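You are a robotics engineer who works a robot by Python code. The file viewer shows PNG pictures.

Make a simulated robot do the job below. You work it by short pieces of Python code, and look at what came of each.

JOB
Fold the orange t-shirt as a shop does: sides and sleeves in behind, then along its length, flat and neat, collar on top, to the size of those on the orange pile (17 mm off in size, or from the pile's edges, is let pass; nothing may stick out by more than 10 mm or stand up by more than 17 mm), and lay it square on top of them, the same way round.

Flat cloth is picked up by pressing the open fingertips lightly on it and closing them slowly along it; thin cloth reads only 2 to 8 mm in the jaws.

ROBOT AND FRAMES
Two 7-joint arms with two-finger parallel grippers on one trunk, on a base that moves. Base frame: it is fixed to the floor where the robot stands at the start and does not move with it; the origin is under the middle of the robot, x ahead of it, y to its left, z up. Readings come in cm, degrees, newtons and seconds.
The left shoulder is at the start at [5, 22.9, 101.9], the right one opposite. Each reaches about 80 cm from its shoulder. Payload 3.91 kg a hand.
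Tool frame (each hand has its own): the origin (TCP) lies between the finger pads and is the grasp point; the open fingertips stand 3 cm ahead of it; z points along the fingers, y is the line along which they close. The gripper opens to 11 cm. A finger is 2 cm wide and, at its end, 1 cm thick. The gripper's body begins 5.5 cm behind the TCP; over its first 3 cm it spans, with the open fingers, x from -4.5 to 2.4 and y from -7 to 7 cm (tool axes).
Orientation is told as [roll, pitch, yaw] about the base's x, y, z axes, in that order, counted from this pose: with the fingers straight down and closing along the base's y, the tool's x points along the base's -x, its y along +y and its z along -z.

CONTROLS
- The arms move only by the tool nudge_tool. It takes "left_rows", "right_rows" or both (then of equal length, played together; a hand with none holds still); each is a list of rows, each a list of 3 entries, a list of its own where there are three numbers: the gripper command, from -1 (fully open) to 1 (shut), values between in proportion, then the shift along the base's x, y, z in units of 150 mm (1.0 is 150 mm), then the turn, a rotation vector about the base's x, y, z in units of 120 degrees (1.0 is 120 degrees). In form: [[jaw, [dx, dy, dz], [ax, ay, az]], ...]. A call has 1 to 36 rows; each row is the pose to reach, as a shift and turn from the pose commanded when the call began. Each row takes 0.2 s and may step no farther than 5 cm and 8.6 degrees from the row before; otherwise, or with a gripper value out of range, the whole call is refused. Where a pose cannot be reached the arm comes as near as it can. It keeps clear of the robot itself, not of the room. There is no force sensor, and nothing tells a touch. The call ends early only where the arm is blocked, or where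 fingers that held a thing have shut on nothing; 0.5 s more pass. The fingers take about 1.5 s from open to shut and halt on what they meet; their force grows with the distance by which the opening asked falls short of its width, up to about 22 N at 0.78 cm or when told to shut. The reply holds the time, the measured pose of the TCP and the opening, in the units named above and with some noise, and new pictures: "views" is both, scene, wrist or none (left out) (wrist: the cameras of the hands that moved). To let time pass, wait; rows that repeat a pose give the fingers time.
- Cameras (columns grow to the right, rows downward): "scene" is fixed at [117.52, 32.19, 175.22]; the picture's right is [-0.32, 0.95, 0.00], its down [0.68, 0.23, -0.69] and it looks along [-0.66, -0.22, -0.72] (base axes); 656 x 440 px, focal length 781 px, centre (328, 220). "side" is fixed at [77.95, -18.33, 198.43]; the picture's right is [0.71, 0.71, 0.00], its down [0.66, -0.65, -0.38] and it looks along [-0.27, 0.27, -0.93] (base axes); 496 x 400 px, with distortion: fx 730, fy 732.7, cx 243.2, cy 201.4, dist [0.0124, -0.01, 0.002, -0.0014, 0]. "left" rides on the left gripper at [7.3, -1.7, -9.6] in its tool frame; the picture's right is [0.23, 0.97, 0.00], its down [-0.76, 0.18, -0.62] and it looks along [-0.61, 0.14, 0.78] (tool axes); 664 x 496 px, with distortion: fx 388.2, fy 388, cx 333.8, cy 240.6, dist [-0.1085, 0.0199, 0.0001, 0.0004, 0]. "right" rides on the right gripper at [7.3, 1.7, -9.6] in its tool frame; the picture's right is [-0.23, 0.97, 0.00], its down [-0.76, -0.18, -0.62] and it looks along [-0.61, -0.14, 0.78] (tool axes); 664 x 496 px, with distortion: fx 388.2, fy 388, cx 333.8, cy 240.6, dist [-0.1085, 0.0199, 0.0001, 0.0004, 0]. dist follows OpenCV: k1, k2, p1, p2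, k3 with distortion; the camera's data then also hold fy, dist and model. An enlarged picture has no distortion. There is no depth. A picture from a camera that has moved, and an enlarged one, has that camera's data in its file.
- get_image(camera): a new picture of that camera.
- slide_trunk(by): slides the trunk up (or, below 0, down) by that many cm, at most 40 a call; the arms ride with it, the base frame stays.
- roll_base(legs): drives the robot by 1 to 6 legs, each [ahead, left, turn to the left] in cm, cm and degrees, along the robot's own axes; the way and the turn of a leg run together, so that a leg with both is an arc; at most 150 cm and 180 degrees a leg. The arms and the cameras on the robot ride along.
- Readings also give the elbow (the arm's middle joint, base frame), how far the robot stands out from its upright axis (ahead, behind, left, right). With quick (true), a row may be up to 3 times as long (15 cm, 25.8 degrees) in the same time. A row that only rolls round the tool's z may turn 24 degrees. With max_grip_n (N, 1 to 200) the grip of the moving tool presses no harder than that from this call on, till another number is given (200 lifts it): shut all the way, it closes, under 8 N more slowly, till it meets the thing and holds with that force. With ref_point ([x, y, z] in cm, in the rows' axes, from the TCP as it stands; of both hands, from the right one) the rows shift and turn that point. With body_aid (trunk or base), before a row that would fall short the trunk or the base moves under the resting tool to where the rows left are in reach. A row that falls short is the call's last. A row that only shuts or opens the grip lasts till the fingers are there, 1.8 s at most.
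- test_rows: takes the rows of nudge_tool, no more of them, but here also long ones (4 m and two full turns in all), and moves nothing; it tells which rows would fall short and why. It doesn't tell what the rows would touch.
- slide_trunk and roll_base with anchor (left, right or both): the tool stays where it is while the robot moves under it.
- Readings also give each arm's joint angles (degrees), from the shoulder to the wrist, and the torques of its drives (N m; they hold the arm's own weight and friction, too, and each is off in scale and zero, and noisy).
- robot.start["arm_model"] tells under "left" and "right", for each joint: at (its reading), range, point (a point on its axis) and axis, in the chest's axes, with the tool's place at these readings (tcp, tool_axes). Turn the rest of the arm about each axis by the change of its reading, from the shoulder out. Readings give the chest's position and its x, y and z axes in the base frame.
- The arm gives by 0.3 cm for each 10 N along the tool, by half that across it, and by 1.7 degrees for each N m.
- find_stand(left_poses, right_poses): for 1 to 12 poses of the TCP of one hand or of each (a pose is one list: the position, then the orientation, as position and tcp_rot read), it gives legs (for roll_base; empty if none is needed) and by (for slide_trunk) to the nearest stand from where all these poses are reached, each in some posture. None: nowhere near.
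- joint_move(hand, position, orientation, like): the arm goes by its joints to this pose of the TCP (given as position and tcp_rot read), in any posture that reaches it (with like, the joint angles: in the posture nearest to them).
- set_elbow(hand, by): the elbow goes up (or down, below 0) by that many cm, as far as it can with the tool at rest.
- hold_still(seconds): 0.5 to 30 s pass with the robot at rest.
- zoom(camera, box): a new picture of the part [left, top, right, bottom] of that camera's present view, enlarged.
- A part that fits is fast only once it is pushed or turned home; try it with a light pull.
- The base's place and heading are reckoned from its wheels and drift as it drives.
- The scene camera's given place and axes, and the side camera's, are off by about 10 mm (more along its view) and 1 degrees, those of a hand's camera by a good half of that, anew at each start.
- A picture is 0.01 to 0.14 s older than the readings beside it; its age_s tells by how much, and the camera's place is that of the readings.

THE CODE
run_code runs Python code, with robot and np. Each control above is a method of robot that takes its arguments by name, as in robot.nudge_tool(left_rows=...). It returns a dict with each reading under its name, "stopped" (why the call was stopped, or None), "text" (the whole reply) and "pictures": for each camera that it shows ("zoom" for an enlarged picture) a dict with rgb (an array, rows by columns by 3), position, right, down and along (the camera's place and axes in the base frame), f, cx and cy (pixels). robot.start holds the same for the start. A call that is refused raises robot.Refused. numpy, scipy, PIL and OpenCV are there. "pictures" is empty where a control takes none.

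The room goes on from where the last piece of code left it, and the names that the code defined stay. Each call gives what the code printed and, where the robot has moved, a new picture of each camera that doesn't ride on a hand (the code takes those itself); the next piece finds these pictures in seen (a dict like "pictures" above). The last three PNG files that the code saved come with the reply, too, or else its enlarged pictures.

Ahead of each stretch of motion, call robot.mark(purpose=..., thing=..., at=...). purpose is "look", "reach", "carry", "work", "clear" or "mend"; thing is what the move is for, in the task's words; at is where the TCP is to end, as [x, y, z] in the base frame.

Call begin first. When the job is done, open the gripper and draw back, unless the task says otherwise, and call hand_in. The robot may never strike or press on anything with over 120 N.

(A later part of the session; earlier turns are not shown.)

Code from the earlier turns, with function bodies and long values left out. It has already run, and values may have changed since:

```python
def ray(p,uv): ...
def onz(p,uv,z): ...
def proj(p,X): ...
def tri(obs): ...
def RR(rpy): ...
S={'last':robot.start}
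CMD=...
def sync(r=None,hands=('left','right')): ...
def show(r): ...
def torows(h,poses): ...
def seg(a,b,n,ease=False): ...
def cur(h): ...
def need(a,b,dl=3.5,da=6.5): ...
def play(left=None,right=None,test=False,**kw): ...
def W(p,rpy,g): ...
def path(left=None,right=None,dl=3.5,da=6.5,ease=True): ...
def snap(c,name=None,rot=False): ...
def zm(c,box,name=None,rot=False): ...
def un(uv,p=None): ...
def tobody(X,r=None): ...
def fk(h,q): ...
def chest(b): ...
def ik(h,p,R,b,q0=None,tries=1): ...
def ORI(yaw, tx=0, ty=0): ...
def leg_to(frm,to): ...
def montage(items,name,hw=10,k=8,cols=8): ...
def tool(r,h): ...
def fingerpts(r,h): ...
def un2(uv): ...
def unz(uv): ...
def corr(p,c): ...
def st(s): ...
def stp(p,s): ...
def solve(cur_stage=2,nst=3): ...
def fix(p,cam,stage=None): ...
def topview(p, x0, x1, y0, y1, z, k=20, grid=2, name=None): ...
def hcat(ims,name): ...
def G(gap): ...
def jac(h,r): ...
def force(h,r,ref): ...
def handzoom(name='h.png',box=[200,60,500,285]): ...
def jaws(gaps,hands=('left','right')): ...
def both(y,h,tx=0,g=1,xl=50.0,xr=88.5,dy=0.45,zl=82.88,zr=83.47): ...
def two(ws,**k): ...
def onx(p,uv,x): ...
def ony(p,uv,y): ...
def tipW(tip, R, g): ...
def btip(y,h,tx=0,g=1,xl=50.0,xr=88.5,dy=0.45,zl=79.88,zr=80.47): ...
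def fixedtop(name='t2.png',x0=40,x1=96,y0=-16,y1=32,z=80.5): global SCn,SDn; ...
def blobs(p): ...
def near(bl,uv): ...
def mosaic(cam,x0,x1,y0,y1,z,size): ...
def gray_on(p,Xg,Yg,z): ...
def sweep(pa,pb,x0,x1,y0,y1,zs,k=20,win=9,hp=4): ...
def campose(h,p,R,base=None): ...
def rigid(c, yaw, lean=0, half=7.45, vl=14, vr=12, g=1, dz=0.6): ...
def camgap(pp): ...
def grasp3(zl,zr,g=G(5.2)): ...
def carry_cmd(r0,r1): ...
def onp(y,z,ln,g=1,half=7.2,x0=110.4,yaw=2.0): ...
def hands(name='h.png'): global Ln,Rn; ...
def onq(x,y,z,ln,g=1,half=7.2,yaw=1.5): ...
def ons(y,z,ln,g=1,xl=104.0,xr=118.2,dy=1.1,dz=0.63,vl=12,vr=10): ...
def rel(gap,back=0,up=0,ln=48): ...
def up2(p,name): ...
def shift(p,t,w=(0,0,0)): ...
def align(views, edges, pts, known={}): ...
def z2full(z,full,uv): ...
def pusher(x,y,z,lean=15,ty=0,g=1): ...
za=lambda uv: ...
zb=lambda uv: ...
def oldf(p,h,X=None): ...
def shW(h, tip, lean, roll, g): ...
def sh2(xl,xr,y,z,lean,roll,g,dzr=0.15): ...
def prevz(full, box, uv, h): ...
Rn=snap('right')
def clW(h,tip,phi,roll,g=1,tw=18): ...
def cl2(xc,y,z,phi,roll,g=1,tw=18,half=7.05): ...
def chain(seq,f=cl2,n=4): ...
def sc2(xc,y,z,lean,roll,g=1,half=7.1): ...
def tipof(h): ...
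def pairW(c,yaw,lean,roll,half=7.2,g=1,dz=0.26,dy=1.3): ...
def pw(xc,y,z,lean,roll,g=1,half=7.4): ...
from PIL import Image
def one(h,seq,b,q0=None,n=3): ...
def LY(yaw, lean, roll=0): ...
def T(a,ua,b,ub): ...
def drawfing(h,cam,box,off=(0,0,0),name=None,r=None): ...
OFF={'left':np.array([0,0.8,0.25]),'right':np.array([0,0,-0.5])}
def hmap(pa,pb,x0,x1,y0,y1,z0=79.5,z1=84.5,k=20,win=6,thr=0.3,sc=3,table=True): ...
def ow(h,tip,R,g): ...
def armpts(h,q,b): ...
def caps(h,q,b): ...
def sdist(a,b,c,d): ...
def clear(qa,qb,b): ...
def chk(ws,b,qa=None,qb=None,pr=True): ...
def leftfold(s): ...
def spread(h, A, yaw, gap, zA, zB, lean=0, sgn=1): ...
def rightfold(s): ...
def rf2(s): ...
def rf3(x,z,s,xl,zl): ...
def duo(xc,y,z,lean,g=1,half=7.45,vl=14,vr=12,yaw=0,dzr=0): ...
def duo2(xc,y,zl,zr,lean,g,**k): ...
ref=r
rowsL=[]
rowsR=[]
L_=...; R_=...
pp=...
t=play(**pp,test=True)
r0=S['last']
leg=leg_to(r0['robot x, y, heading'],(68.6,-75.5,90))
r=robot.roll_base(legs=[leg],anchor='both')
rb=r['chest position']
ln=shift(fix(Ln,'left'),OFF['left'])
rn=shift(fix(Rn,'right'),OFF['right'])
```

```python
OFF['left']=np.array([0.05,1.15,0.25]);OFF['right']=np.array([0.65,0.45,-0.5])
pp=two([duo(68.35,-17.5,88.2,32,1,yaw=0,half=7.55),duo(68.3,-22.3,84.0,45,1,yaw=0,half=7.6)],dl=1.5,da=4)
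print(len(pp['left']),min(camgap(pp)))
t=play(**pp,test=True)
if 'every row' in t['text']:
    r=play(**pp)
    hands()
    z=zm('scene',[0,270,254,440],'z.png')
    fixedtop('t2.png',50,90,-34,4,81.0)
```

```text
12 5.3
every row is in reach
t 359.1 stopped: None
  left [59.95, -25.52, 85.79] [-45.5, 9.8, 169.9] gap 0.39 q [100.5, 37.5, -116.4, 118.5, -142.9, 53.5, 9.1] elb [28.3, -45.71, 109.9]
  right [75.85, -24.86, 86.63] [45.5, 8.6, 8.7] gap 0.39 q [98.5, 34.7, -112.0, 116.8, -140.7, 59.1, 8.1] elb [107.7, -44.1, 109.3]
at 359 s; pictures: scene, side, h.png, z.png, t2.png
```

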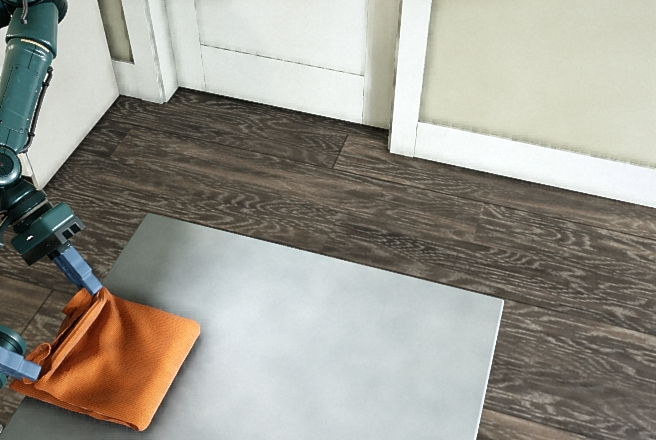

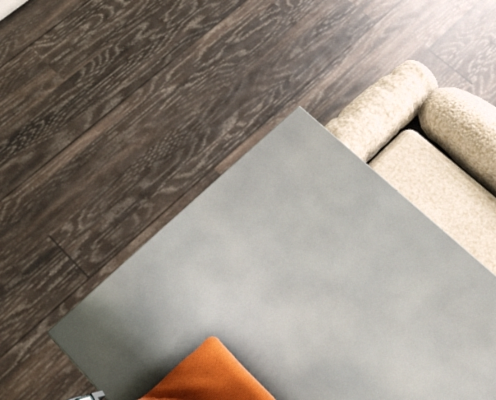

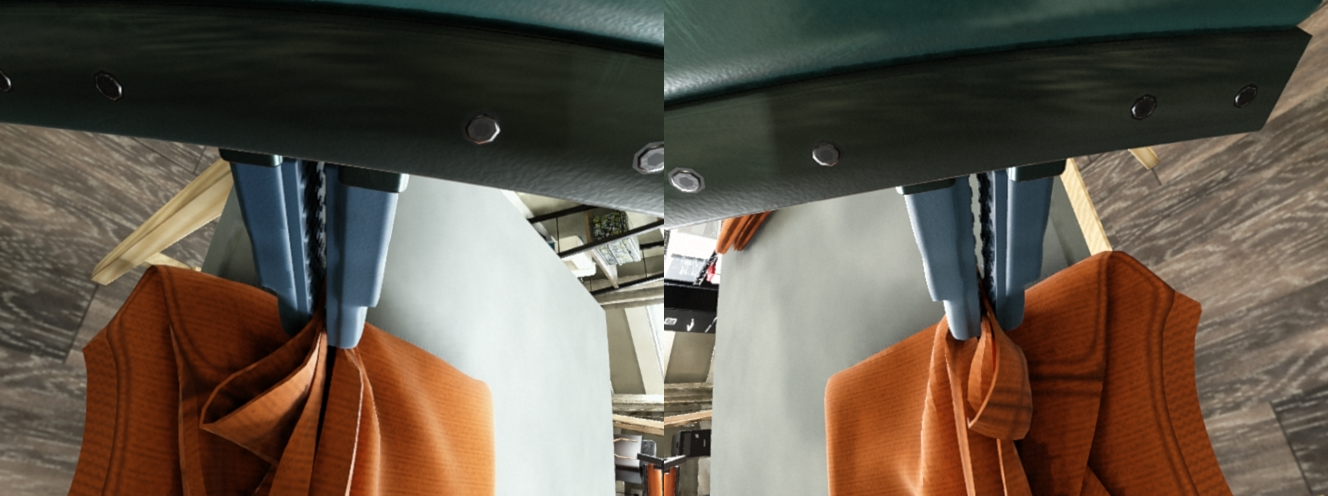

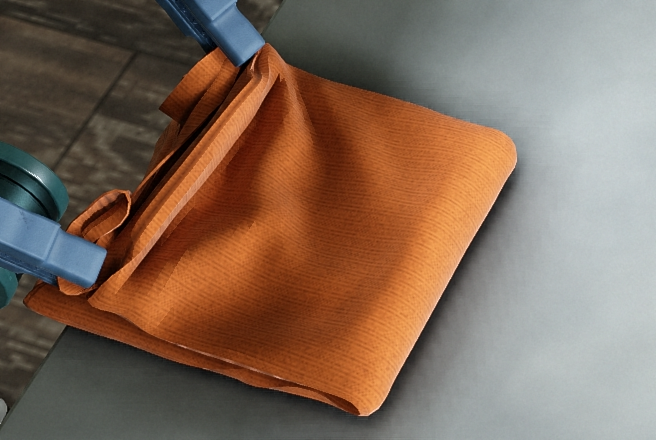

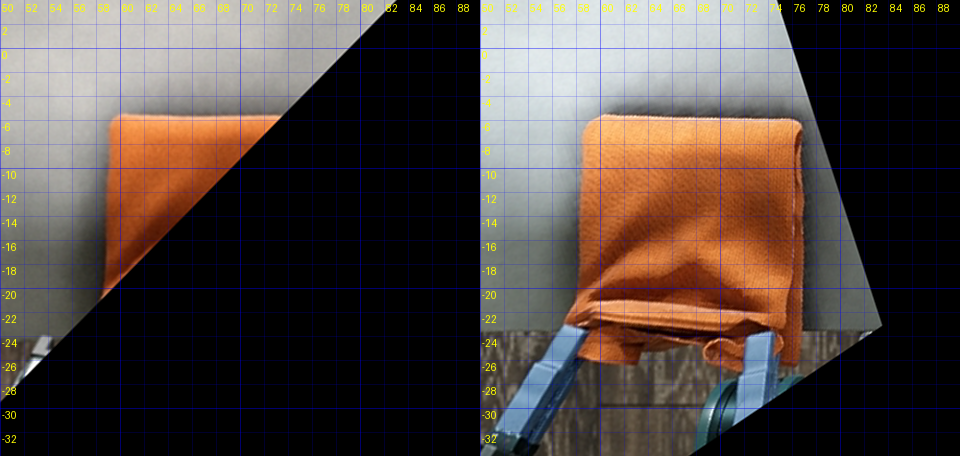

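```python
pp=two([duo(68.6,-24.2,83.3,48,1,yaw=0.6,half=7.6),duo(68.7,-25.1,82.3,51,1,yaw=0.8,half=7.6)],dl=0.8,da=3)
t=play(**pp,test=True)
if 'every row' in t['text']:
    r=play(**pp)
    hands()
    z=zm('scene',[0,270,254,440],'z.png')
    fixedtop('t2.png',50,90,-34,4,81.0)
```

```text
every row is in reach
t 360.7 stopped: None
  left [60.37, -28.59, 83.9] [-51.6, 8.9, 169.7] gap 0.39 q [95.3, 37.2, -118.2, 125.3, -159.4, 62.1, 19.5] elb [28.49, -45.43, 107.5]
  right [76.27, -27.73, 84.63] [51.6, 7.7, 10.1] gap 0.39 q [94.1, 36.2, -114.9, 123.9, -156.7, 64.7, 16.6] elb [108.39, -44.4, 107.13]
at 361 s; pictures: scene, side, h.png, z.png, t2.png
```

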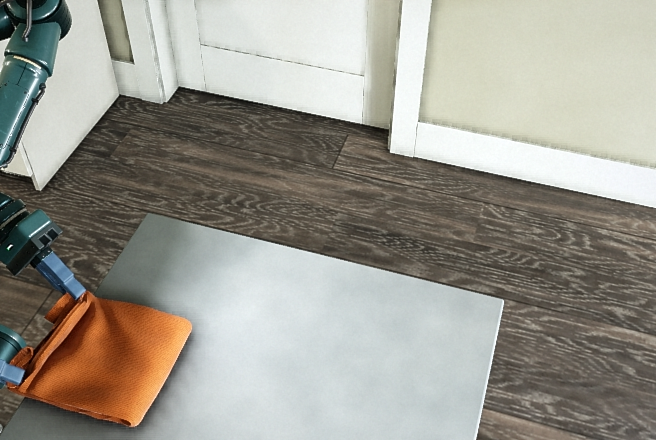

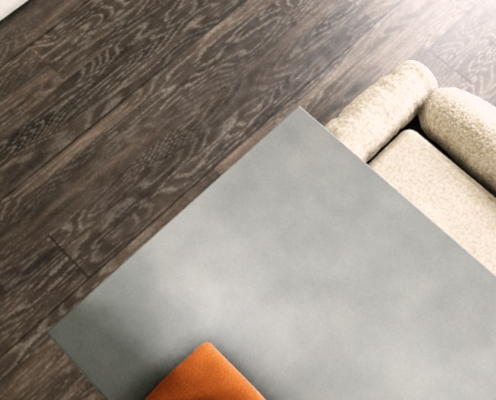

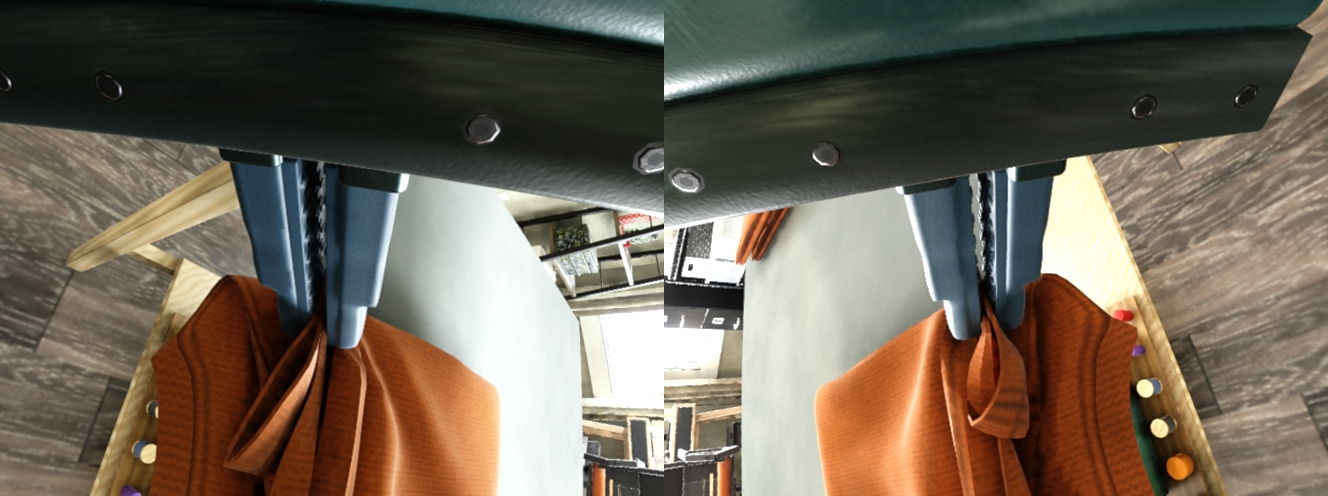

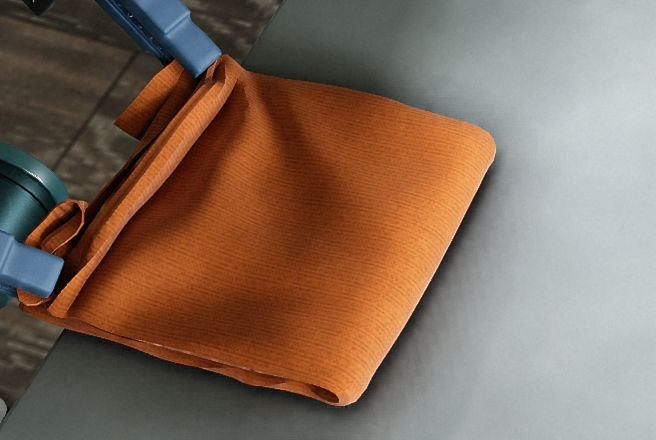

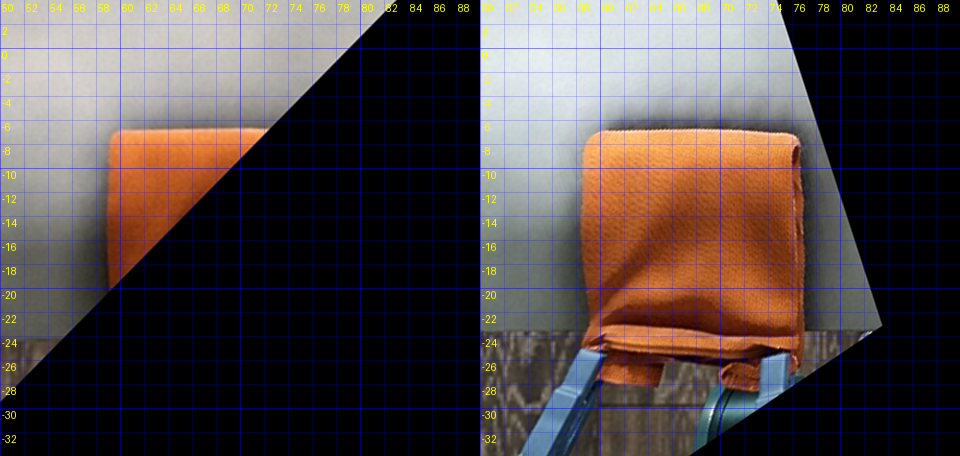

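```python
robot.mark(purpose='clear',thing='hem of the orange t-shirt',at=[68.7,-34,88])
g22=G(2.2)
a=duo(68.7,-25.3,82.6,51,g22,yaw=0.8,half=7.6)
pp=two([duo(68.7,-28.5,83.6,48,g22,half=7.7),duo(68.7,-31.5,86,42,g22,half=8)],dl=1.3,da=3)
pp={'left':[a[0],a[0]]+pp['left'],'right':[a[1],a[1]]+pp['right']}
t=play(**pp,test=True)
if 'every row' in t['text']:
    r=play(**pp)
    hands()
    z=zm('scene',[0,270,254,440],'z.png')
    fixedtop('t2.png',50,90,-34,4,81.0)
```

```text
every row is in reach
t 362.8 stopped: None
  left [59.88, -34.67, 87.93] [-43.1, 10.5, 170.5] gap 2.15 q [103.9, 41.2, -114.8, 137.0, -141.2, 65.5, 16.5] elb [26.69, -47.18, 111.1]
  right [76.7, -34.0, 88.74] [42.9, 8.8, 8.3] gap 2.13 q [101.0, 39.2, -109.2, 135.5, -138.1, 71.3, 14.5] elb [109.71, -45.6, 110.11]
at 363 s; pictures: scene, side, h.png, z.png, t2.png
```

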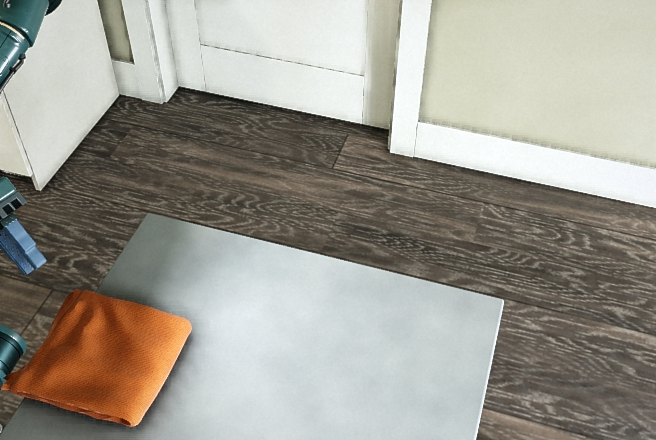

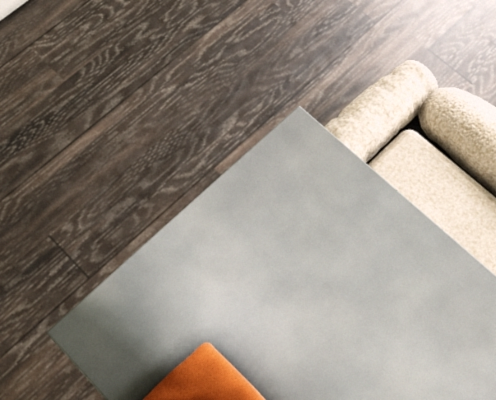

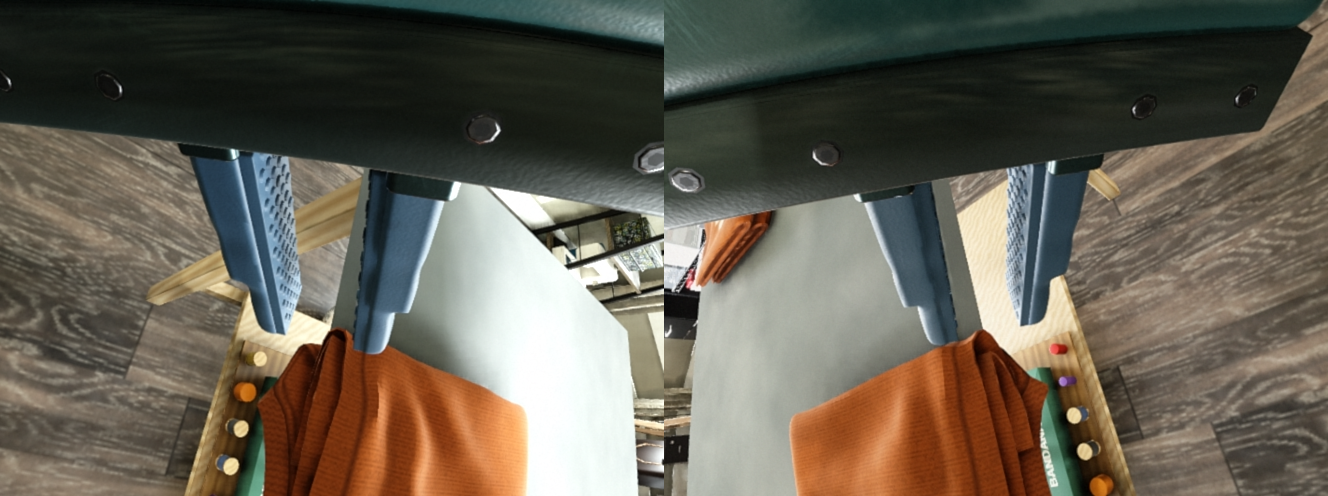

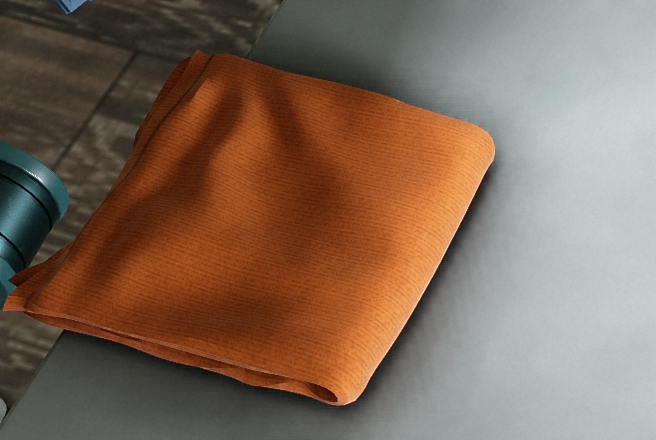

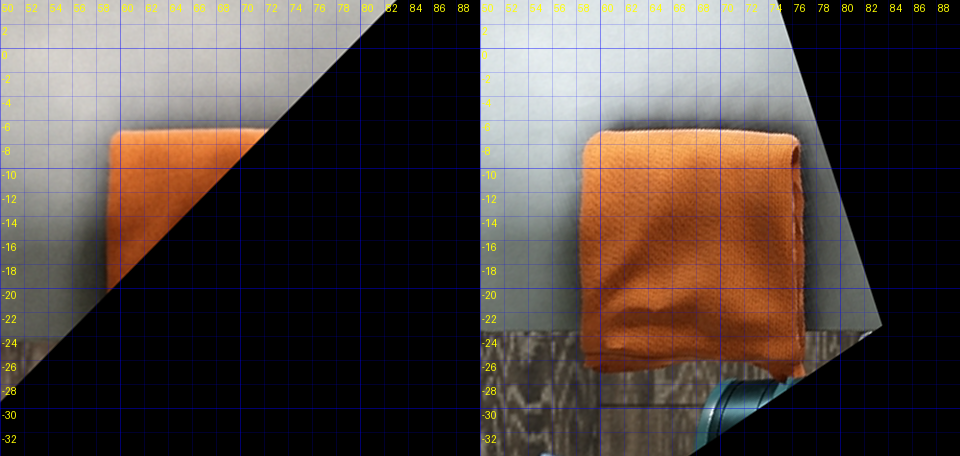

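```python
ZL=shift(fix(zm('left',[200,0,440,180],'z1.png'),'left'),OFF['left']);ZR=shift(fix(zm('right',[224,0,464,180],'z2.png'),'right'),OFF['right'])
a_=Image.open('z1.png').rotate(-90,expand=True);b_=Image.open('z2.png').rotate(90,expand=True)
hcat([a_,b_],'z.png')
hcat([Image.open('z1.png').rotate(180),Image.open('z2.png').rotate(180)],'z3.png')
```

```text
at 363 s; pictures: z2.png, z.png, z3.png
```

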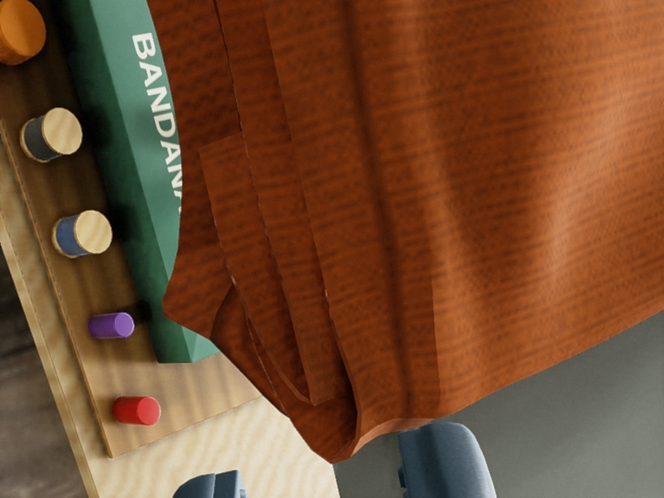

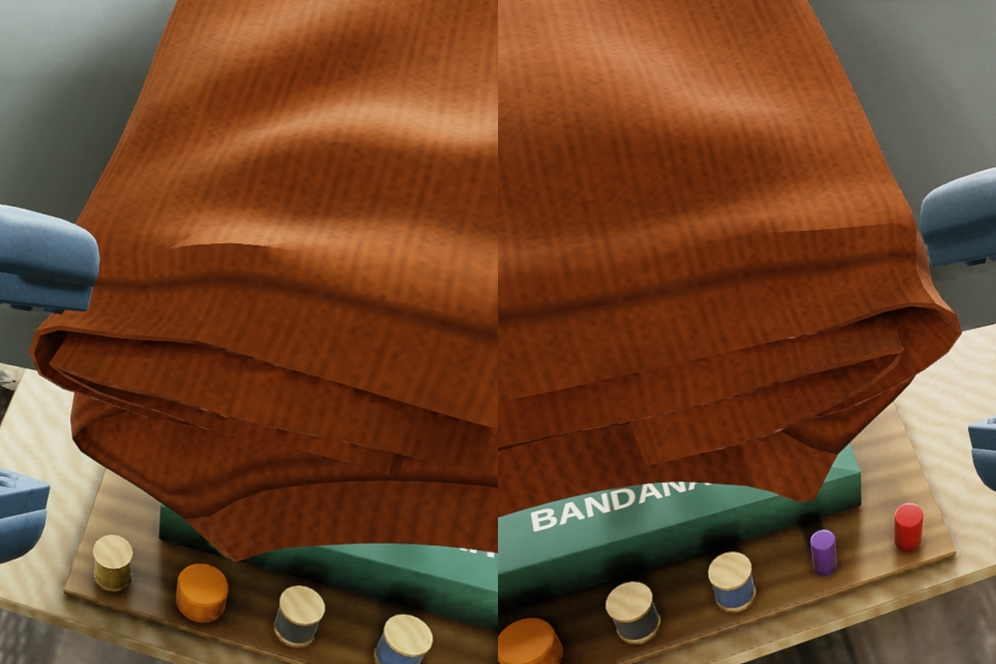

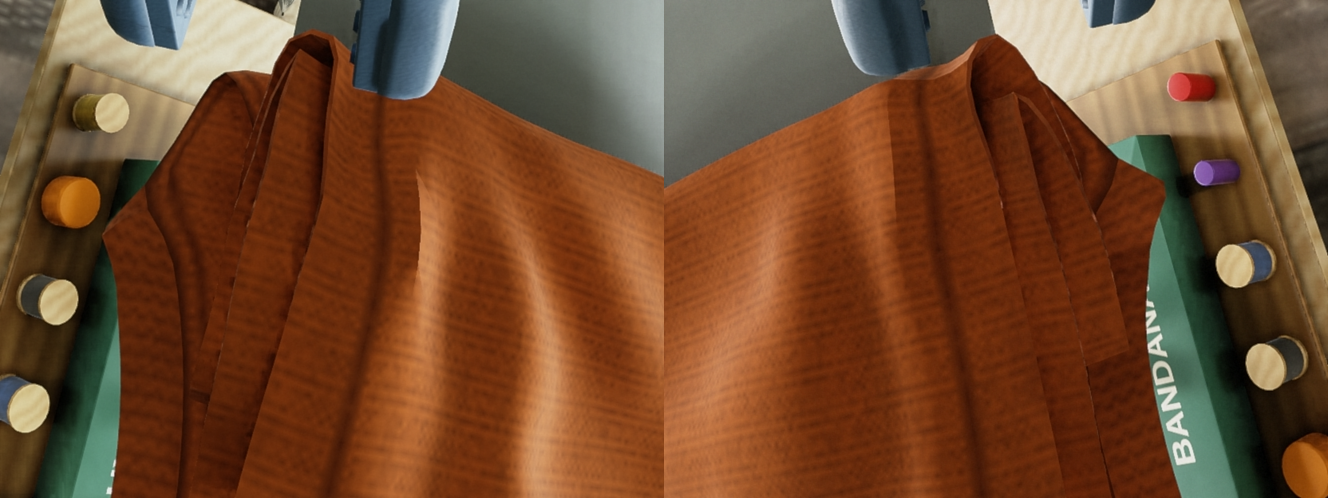

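```python
ZA=fix(zm('scene',[0,270,254,440]),'scene')
print('hem L',tri([(ZL,unz((310,33))),(ZA,(194,51))]),'hem R',tri([(ZR,unz((331,35))),(ZA,(5,309))]))
for n,Z,uv in(('sh L',ZL,(220,72)),('tip L',ZL,(103,232)),('sh R',ZR,(400,125)),('tip R',ZR,(501,183))):
    print(n,[onz(Z,unz(uv),z).round(1) for z in(80,79,78,77,76)])
print('edge',onz(ZL,unz((297,10)),79.82).round(1),onz(ZR,unz((327,10)),79.82).round(1))
qa=np.array(S['last']['left_joint angles']);qb=np.array(S['last']['right_joint angles'])
K=dict(half=7.2,vl=15,vr=14)
for by,bz in((-80,90),(-83,88),(-84,92),(-86,94)):
    print(by,bz);chk([duo(68.3,-34,83,55,**K),duo(68.3,-31.5,82,70,**K),duo(68.3,-24.9,80.3,72,**K),duo(68.3,-19,87,50,**K),duo(68.3,-13,93,28,**K)],(68.6,by,90,bz),qa,qb)
```

```text
hem L (array([ 58.96, -26.77,  80.68]), [0.25, 0.25]) hem R (array([ 77.32, -27.23,  81.  ]), [0.29, 0.29])
sh L [array([ 60.5, -28.4,  80. ]), array([ 60.2, -27.7,  79. ]), array([ 60. , -27.1,  78. ]), array([ 59.8, -26.4,  77. ]), array([ 59.6, -25.8,  76. ])]
tip L [array([ 63.8, -30. ,  80. ]), array([ 63.8, -29.4,  79. ]), array([ 63.8, -28.9,  78. ]), array([ 63.7, -28.3,  77. ]), array([ 63.7, -27.8,  76. ])]
sh R [array([ 75.5, -27.8,  80. ]), array([ 75.7, -27.1,  79. ]), array([ 75.9, -26.4,  78. ]), array([ 76.1, -25.7,  77. ]), array([ 76.3, -25. ,  76. ])]
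tip R [array([ 73.9, -29.7,  80. ]), array([ 74. , -29.2,  79. ]), array([ 74.1, -28.6,  78. ]), array([ 74.2, -28. ,  77. ]), array([ 74.3, -27.4,  76. ])]
edge [ 58.6 -26.7  79.8] [ 78.5 -26.5  79.8]
-80 90
   [ 110.   44.  -98.  139. -133.   74.    7.] 0.0 | [ 105.   41.  -91.  137. -132.   79.    5.] 0.0 clear 0.4
   [ 109.   42. -111.  141. -161.   75.   18.] 0.0 | [ 101.   40. -101.  138. -159.   80.   11.] 0.0 clear 0.6
   [ 112.   38. -118.  127. -161.   64.   19.] 1.18 | [ 122.   29. -128.  125. -161.   63.   31.] 0.59 clear 0.2
   [ 116.   36. -104.  103. -112.   54.  -17.] 0.0 | [ 123.   31. -112.  100. -108.   50.  -15.] 0.0 clear 0.9
   [112.  17. -88.  54. -82.  78. -54.] 0.0 | [115.  12. -94.  48. -78.  77. -56.] 0.0 clear 0.7
-83 88
   [ 110.   44.  -95.  133. -129.   72.    1.] 0.0 | [ 106.   41.  -90.  130. -128.   76.   -1.] 0.0 clear 0.7
   [ 104.   44. -102.  135. -157.   72.    8.] 0.0 | [  99.   41.  -96.  132. -155.   76.    5.] 0.0 clear 1.0
   [ 104.   40. -108.  122. -161.   61.    9.] 0.36 | [ 101.   38. -103.  119. -161.   64.    7.] 0.0 clear 0.5
   [ 108.   34.  -92.   94. -112.   60.  -27.] 0.0 | [ 105.   30.  -87.   91. -114.   64.  -29.] 0.0 clear 0.7
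   [110.   7. -78.  33. -90.  83. -65.] 0.0 | [111.  -1. -73.  20. -95.  84. -70.] 0.0 clear 1.2
-84 92
   [ 108.   43. -102.  132. -137.   68.    6.] 0.0 | [ 105.   40.  -98.  130. -136.   71.    4.] 0.0 clear 0.1
   [ 115.   37. -121.  132. -161.   67.   23.] 0.72 | [ 122.   30. -128.  130. -161.   66.   33.] 0.1 clear 0.2
   [ 101.   39. -110.  118. -161.   59.   10.] 1.71 | [ 116.   28. -126.  116. -161.   58.   27.] 1.19 clear -0.0
   [ 106.   33.  -97.   94. -115.   54.  -24.] 0.0 | [ 116.   28. -110.   91. -109.   48.  -20.] 0.0 clear 0.2
   [107.   9. -81.  38. -89.  79. -63.] 0.0 | [110.   3. -89.  28. -81.  77. -67.] 0.0 clear 0.5
-86 94
   [ 107.   42. -106.  129. -141.   64.    6.] 0.0 | [ 102.   40.  -99.  126. -140.   69.    3.] 0.0 clear 0.7
   [ 112.   36. -121.  127. -161.   64.   22.] 1.4 | [ 121.   27. -130.  125. -161.   63.   34.] 0.78 clear -0.4
   [  94.   39. -103.  112. -161.   56.    3.] 2.22 | [ 113.   26. -127.  110. -161.   55.   27.] 1.73 clear 0.1
   [ 100.   32.  -92.   90. -119.   55.  -28.] 0.0 | [ 114.   26. -112.   87. -110.   45.  -21.] 0.0 clear 0.5
   [104.   3. -75.  27. -95.  78. -70.] 0.0 | [108.  -7. -88.   8. -80.  76. -78.] 0.22 clear -0.5
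at 363 s; pictures: 745_zoom.png
```

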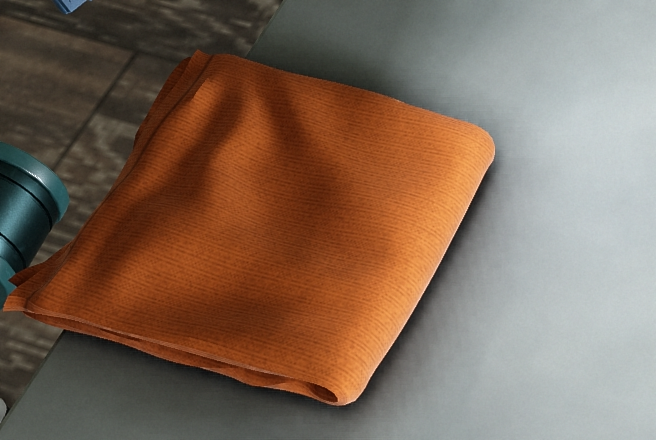

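```python
robot.mark(purpose='reach',thing='shoulder corners of the folded orange t-shirt',at=[68.3,-28,81])
r=robot.slide_trunk(by=-19,anchor='both');show(r);print(r['robot x, y, heading'],r['chest position'],r['stands out'])
if r['stopped']:print(r['text'])
else:
    r0=r
    r=robot.roll_base(legs=[leg_to(r0['robot x, y, heading'],(68.4,-82,90))]);show(r);print(r['robot x, y, heading'],r['chest position'],r['stands out'])
    if r['stopped']:print(r['text'])
sync();print(tipof('left')+OFF['left'],tipof('right')+OFF['right'])
rb=r['chest position'];b=(rb[0],rb[1],r['robot x, y, heading'][2],rb[2])
hands()
ln=shift(fix(Ln,'left'),OFF['left']);rn=shift(fix(Rn,'right'),OFF['right'])
hcat([topview(ln,50,74,-32,-2,80.0,22,1),topview(rn,64,88,-32,-2,80.0,22,1)],'t3.png')
```

```text
t 366.2 stopped: None
  left [59.96, -34.63, 88.02] [-42.9, 10.3, 170.7] gap 2.15 q [128.4, 43.8, -97.4, 129.4, -97.3, 69.9, -4.2] elb [25.8, -52.39, 101.59]
  right [76.67, -34.01, 88.76] [42.9, 9.0, 7.9] gap 2.13 q [124.3, 40.9, -91.9, 127.1, -98.5, 76.4, -3.0] elb [110.4, -50.01, 101.01]
[68.77, -76.09, 90.6] [68.92, -75.84, 87.07] [45.0, 30.0, 49.0, 48.0]
t 367.3 stopped: None
  left [60.03, -40.49, 87.92] [-42.8, 10.3, 170.0] gap 2.15 q [128.3, 43.8, -97.5, 129.5, -97.5, 69.9, -4.2] elb [25.69, -57.91, 101.6]
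  right [76.79, -40.0, 88.72] [42.8, 8.9, 7.2] gap 2.13 q [124.2, 40.9, -92.0, 127.0, -98.6, 76.3, -3.1] elb [110.31, -56.5, 100.91]
[68.29, -82.04, 89.9] [68.53, -81.86, 87.11] [45.0, 30.0, 49.0, 48.0]
[ 60.82154948 -37.40098684  86.00428249] [ 76.84666869 -37.57043072  86.04531302]
at 367 s; pictures: scene, side, h.png, t3.png
```

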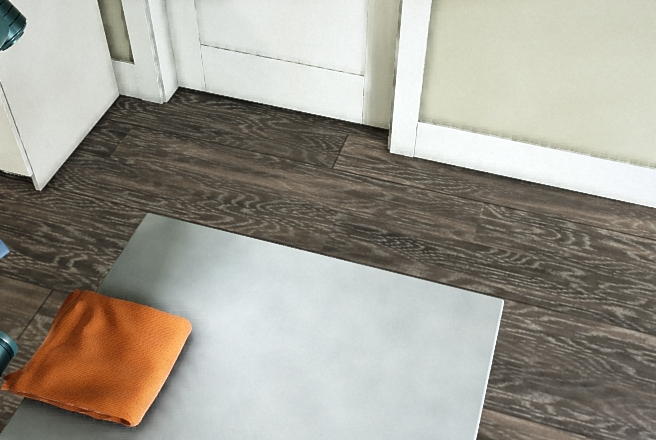

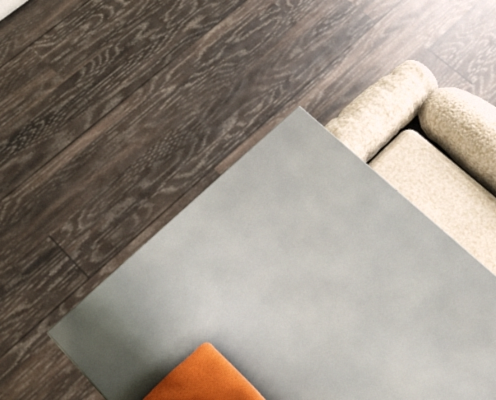

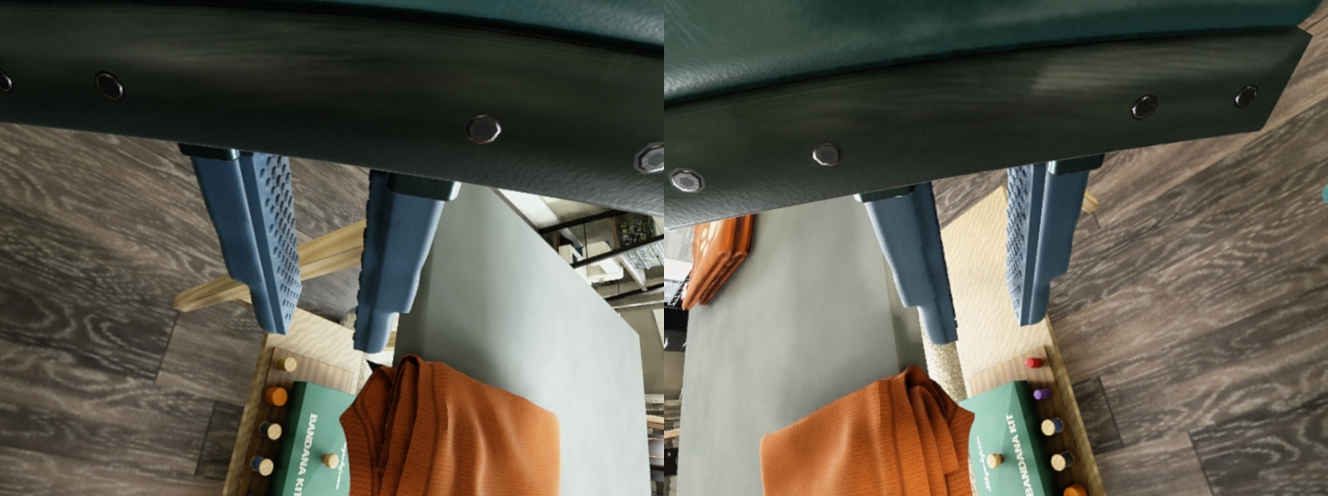

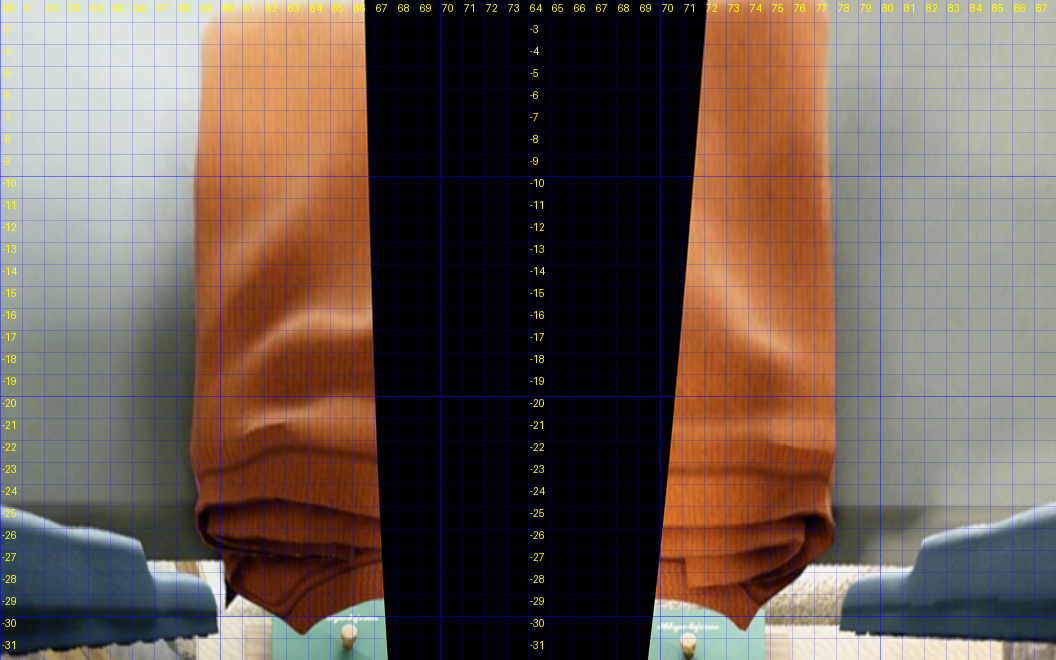

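```python
LA=shift(fix(zm('left',[180,20,400,185],'z1.png'),'left'),OFF['left']);RA=shift(fix(zm('right',[264,20,484,185],'z2.png'),'right'),OFF['right'])
hcat([Image.open('z1.png').rotate(180),Image.open('z2.png').rotate(180)],'z3.png')
g75=G(7.5);K=dict(half=7.25,vl=15,vr=14)
pp=two([duo(68.4,-34,82.5,58,g75,half=7.6,vl=15,vr=14),duo(68.25,-30.5,79.9,70,g75,**K)],dl=2,da=5)
print(len(pp['left']),min(camgap(pp)))
t=play(**pp,test=True)
if 'every row' in t['text']:
    r=play(**pp)
    hands()
    LB=shift(fix(zm('left',[150,0,500,262],'z1.png'),'left'),OFF['left']);RB=shift(fix(zm('right',[164,0,514,262],'z2.png'),'right'),OFF['right'])
    hcat([Image.open('z1.png').rotate(180),Image.open('z2.png').rotate(180)],'z4.png')
    Image.open('z3.png').save('z5.png');Image.open('h.png').save('h2.png')
```

```text
7 5.7
every row is in reach
t 369.8 stopped: None
  left [60.2, -34.36, 80.68] [-70.7, 5.2, 165.8] gap 7.35 q [110.3, 42.2, -111.1, 135.2, -159.1, 70.0, 15.6] elb [26.31, -53.71, 94.8]
  right [75.59, -33.64, 81.38] [70.4, 4.7, 13.3] gap 7.36 q [108.2, 38.8, -107.1, 132.3, -156.5, 72.1, 13.2] elb [109.48, -52.71, 94.41]
at 370 s; pictures: scene, side, z4.png, z5.png, h2.png
```

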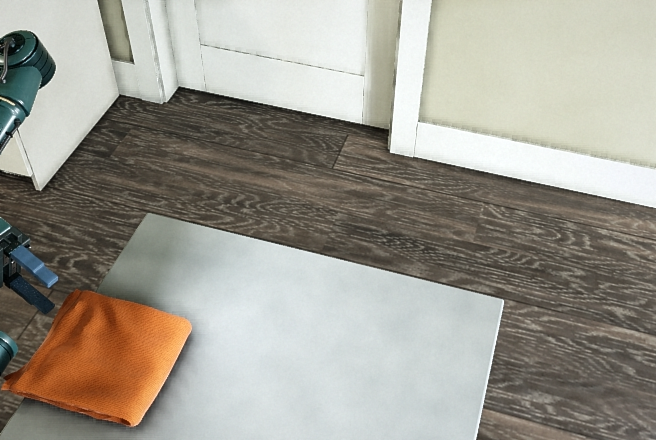

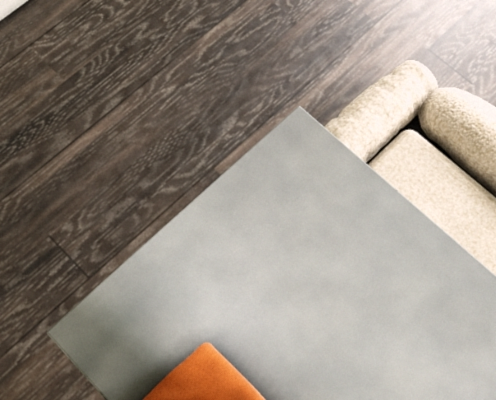

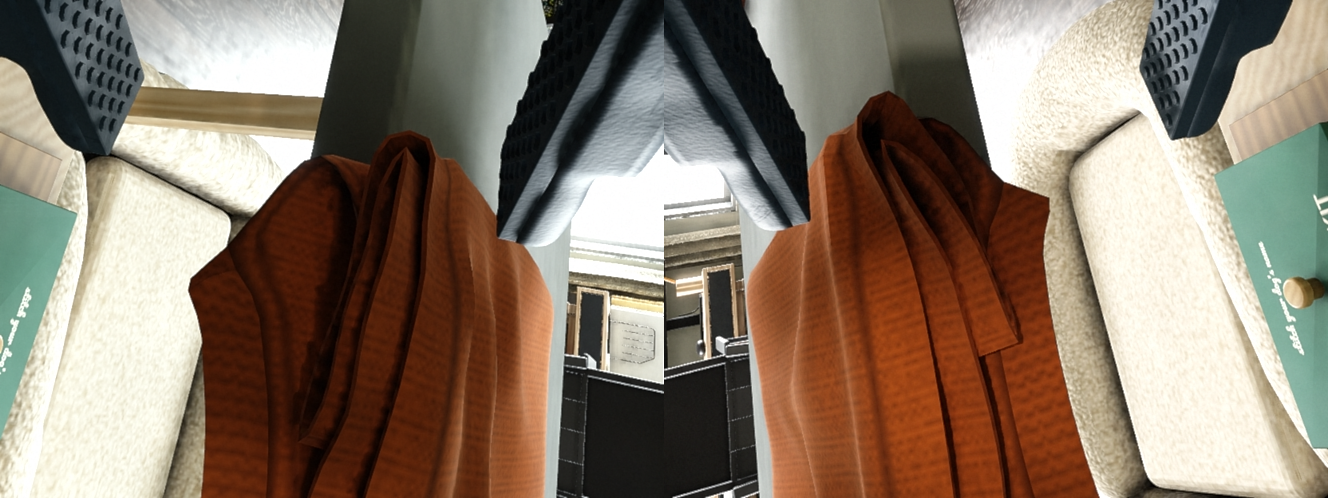

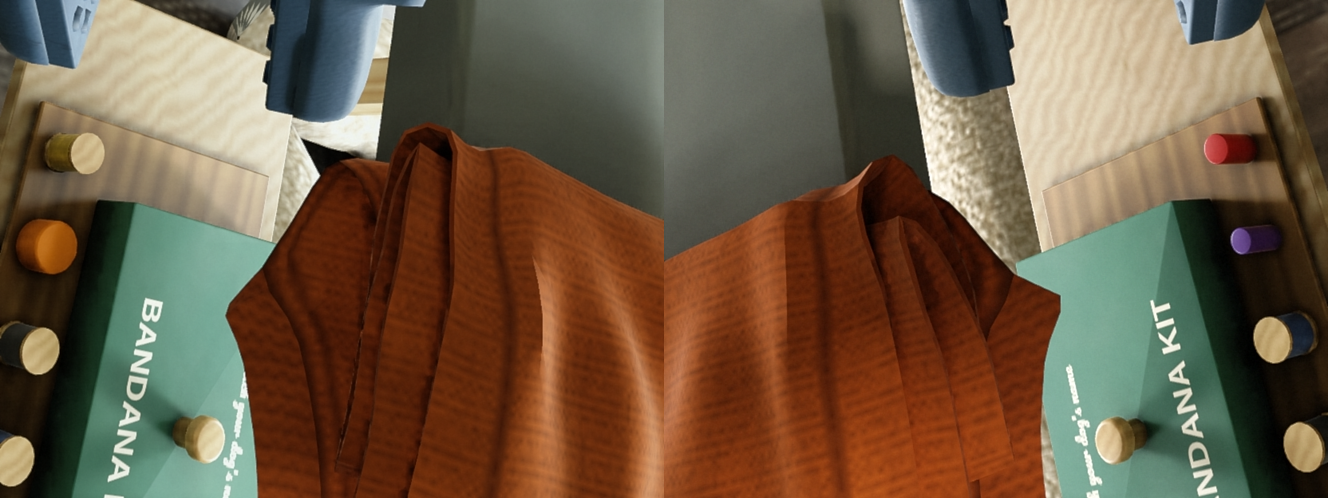

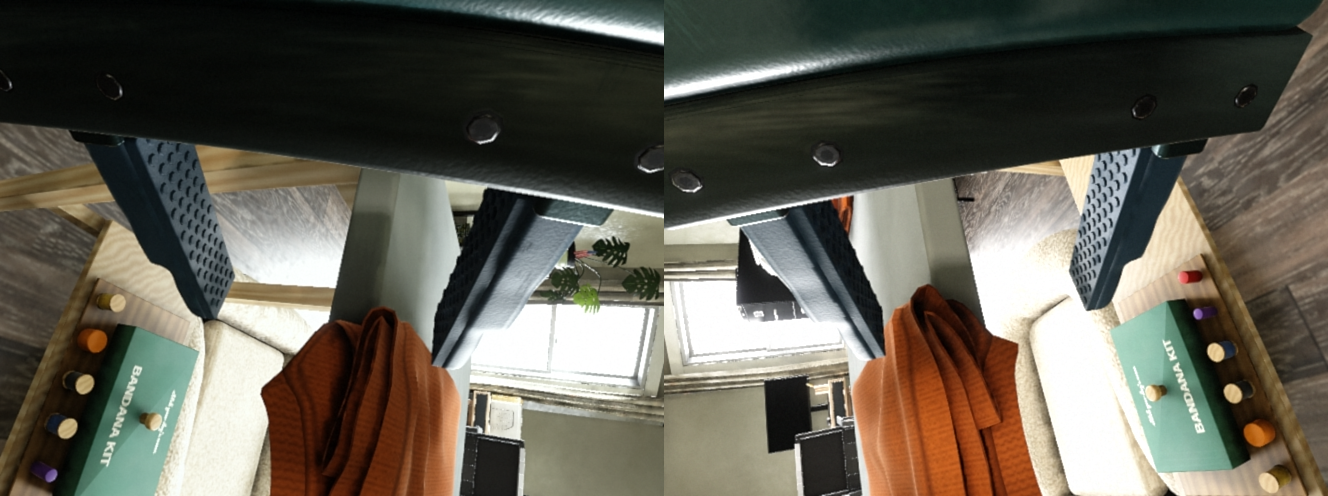

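```python
def T2(a,ua,b_,ub): return tri([(a,unz(ua)),(b_,unz(ub))])
for n,ua,ub in(('tip',(226,317),(190,291)),('junction',(263,270),(230,245)),('sh corner',(335,163),(308,162)),('hem inner loop',(417,147),(406,149)),('flap corner',(337,463),(300,440))): print('L',n,T2(LA,ua,LB,ub))
for n,ua,ub in(('tip',(396,296),(385,198)),('junction',(350,275),(338,182)),('hem inner loop',(235,219),(220,141)),('flap top edge',(320,337),(323,262))): print('R',n,T2(RA,ua,RB,ub))
def xline(obs):
    A=[];c=[]
    for p,uv in obs:
        o,d=ray(p,unz(uv));n=np.array([-d[2],d[1]]);n/=np.linalg.norm(n);A.append(n);c.append(n@o[1:])
    return np.linalg.lstsq(np.array(A),np.array(c),rcond=None)[0].round(2)
print('L upper',xline([(LA,(466,90)),(LB,(413,70))]),'lower',xline([(LA,(386,70)),(LB,(331,70))]))
print('R upper',xline([(RA,(170,70)),(RB,(224,50))]),'lower',xline([(RA,(252,100)),(RB,(303,60))]))
hcat([drawfing('left','scene',[0,250,120,330],OFF['left']),Image.new('RGB',(10,10))],'z.png')
```

```text
L tip (array([ 63.82, -27.93,  76.54]), [0.07, 0.07])
L junction (array([ 62.66, -27.51,  77.02]), [0.03, 0.03])
L sh corner (array([ 60.22, -27.  ,  78.31]), [0.13, 0.13])
L hem inner loop (array([ 59.81, -27.24,  80.87]), [0.04, 0.04])
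L flap corner (array([ 66.09, -27.07,  79.58]), [0.15, 0.15])
R tip (array([ 74.15, -29.02,  78.09]), [0.07, 0.07])
R junction (array([ 74.75, -28.68,  79.  ]), [0.06, 0.06])
R hem inner loop (array([ 76.2 , -28.15,  81.42]), [0.05, 0.05])
R flap top edge (array([ 73.46, -27.76,  79.35]), [0.22, 0.22])
L upper [-24.64  79.84] lower [-24.79  77.33]
R upper [-24.88  79.84] lower [-24.97  77.41]
at 370 s; pictures: z.png
```

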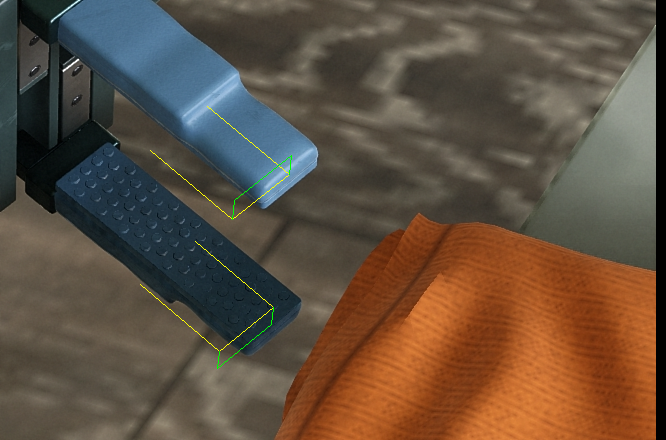

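```python
OFF['left']=np.array([-0.2,1.65,0.25]);OFF['right']=np.array([0.65,1.1,-0.5])
def low(y,z,gap,lean=70,g=None):
    return duo(68.2,y+gap/2*np.cos(np.radians(lean)),z+gap/2*np.sin(np.radians(lean)),lean,G(gap) if g is None else g,**K)
pp=two([low(-28.5,75.6,8.6),low(-25.15,75.6,8.6)],dl=1.3,da=5)
for y,z,g in((-25.15,76.5,7.6),(-25.25,77.4,6.6),(-25.4,78.2,5.7)):
    L_,R_=low(y,z,g);pp['left'].append(L_);pp['right'].append(R_)
t=play(**pp,test=True)
if 'every row' in t['text']:
    r=play(**pp);print(r['left_position']-CMD['left']['p'],r['right_position']-CMD['right']['p'])
    LB=shift(fix(zm('left',[150,20,500,282],'z1.png'),'left'),OFF['left']);RB=shift(fix(zm('right',[164,20,514,282],'z2.png'),'right'),OFF['right'])
    hcat([Image.open('z1.png').rotate(-90,expand=True),Image.open('z2.png').rotate(90,expand=True)],'z4.png')
    z=zm('scene',[0,270,190,420],'z.png')
```

```text
every row is in reach
t 372.1 stopped: None
  left [60.37, -28.73, 81.72] [-70.6, 5.1, 165.9] gap 5.62 q [110.5, 40.3, -110.7, 123.7, -156.3, 61.0, 11.5] elb [27.09, -53.18, 95.1]
  right [75.51, -28.23, 82.37] [70.4, 4.7, 13.2] gap 5.61 q [108.6, 37.2, -107.1, 121.2, -154.2, 63.1, 9.1] elb [108.81, -52.31, 94.8]
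[-0.00354286  0.06826271  0.10077776] [-0.01576569  0.03058179 -0.00370602]
at 372 s; pictures: scene, side, z2.png, z4.png, z.png
```

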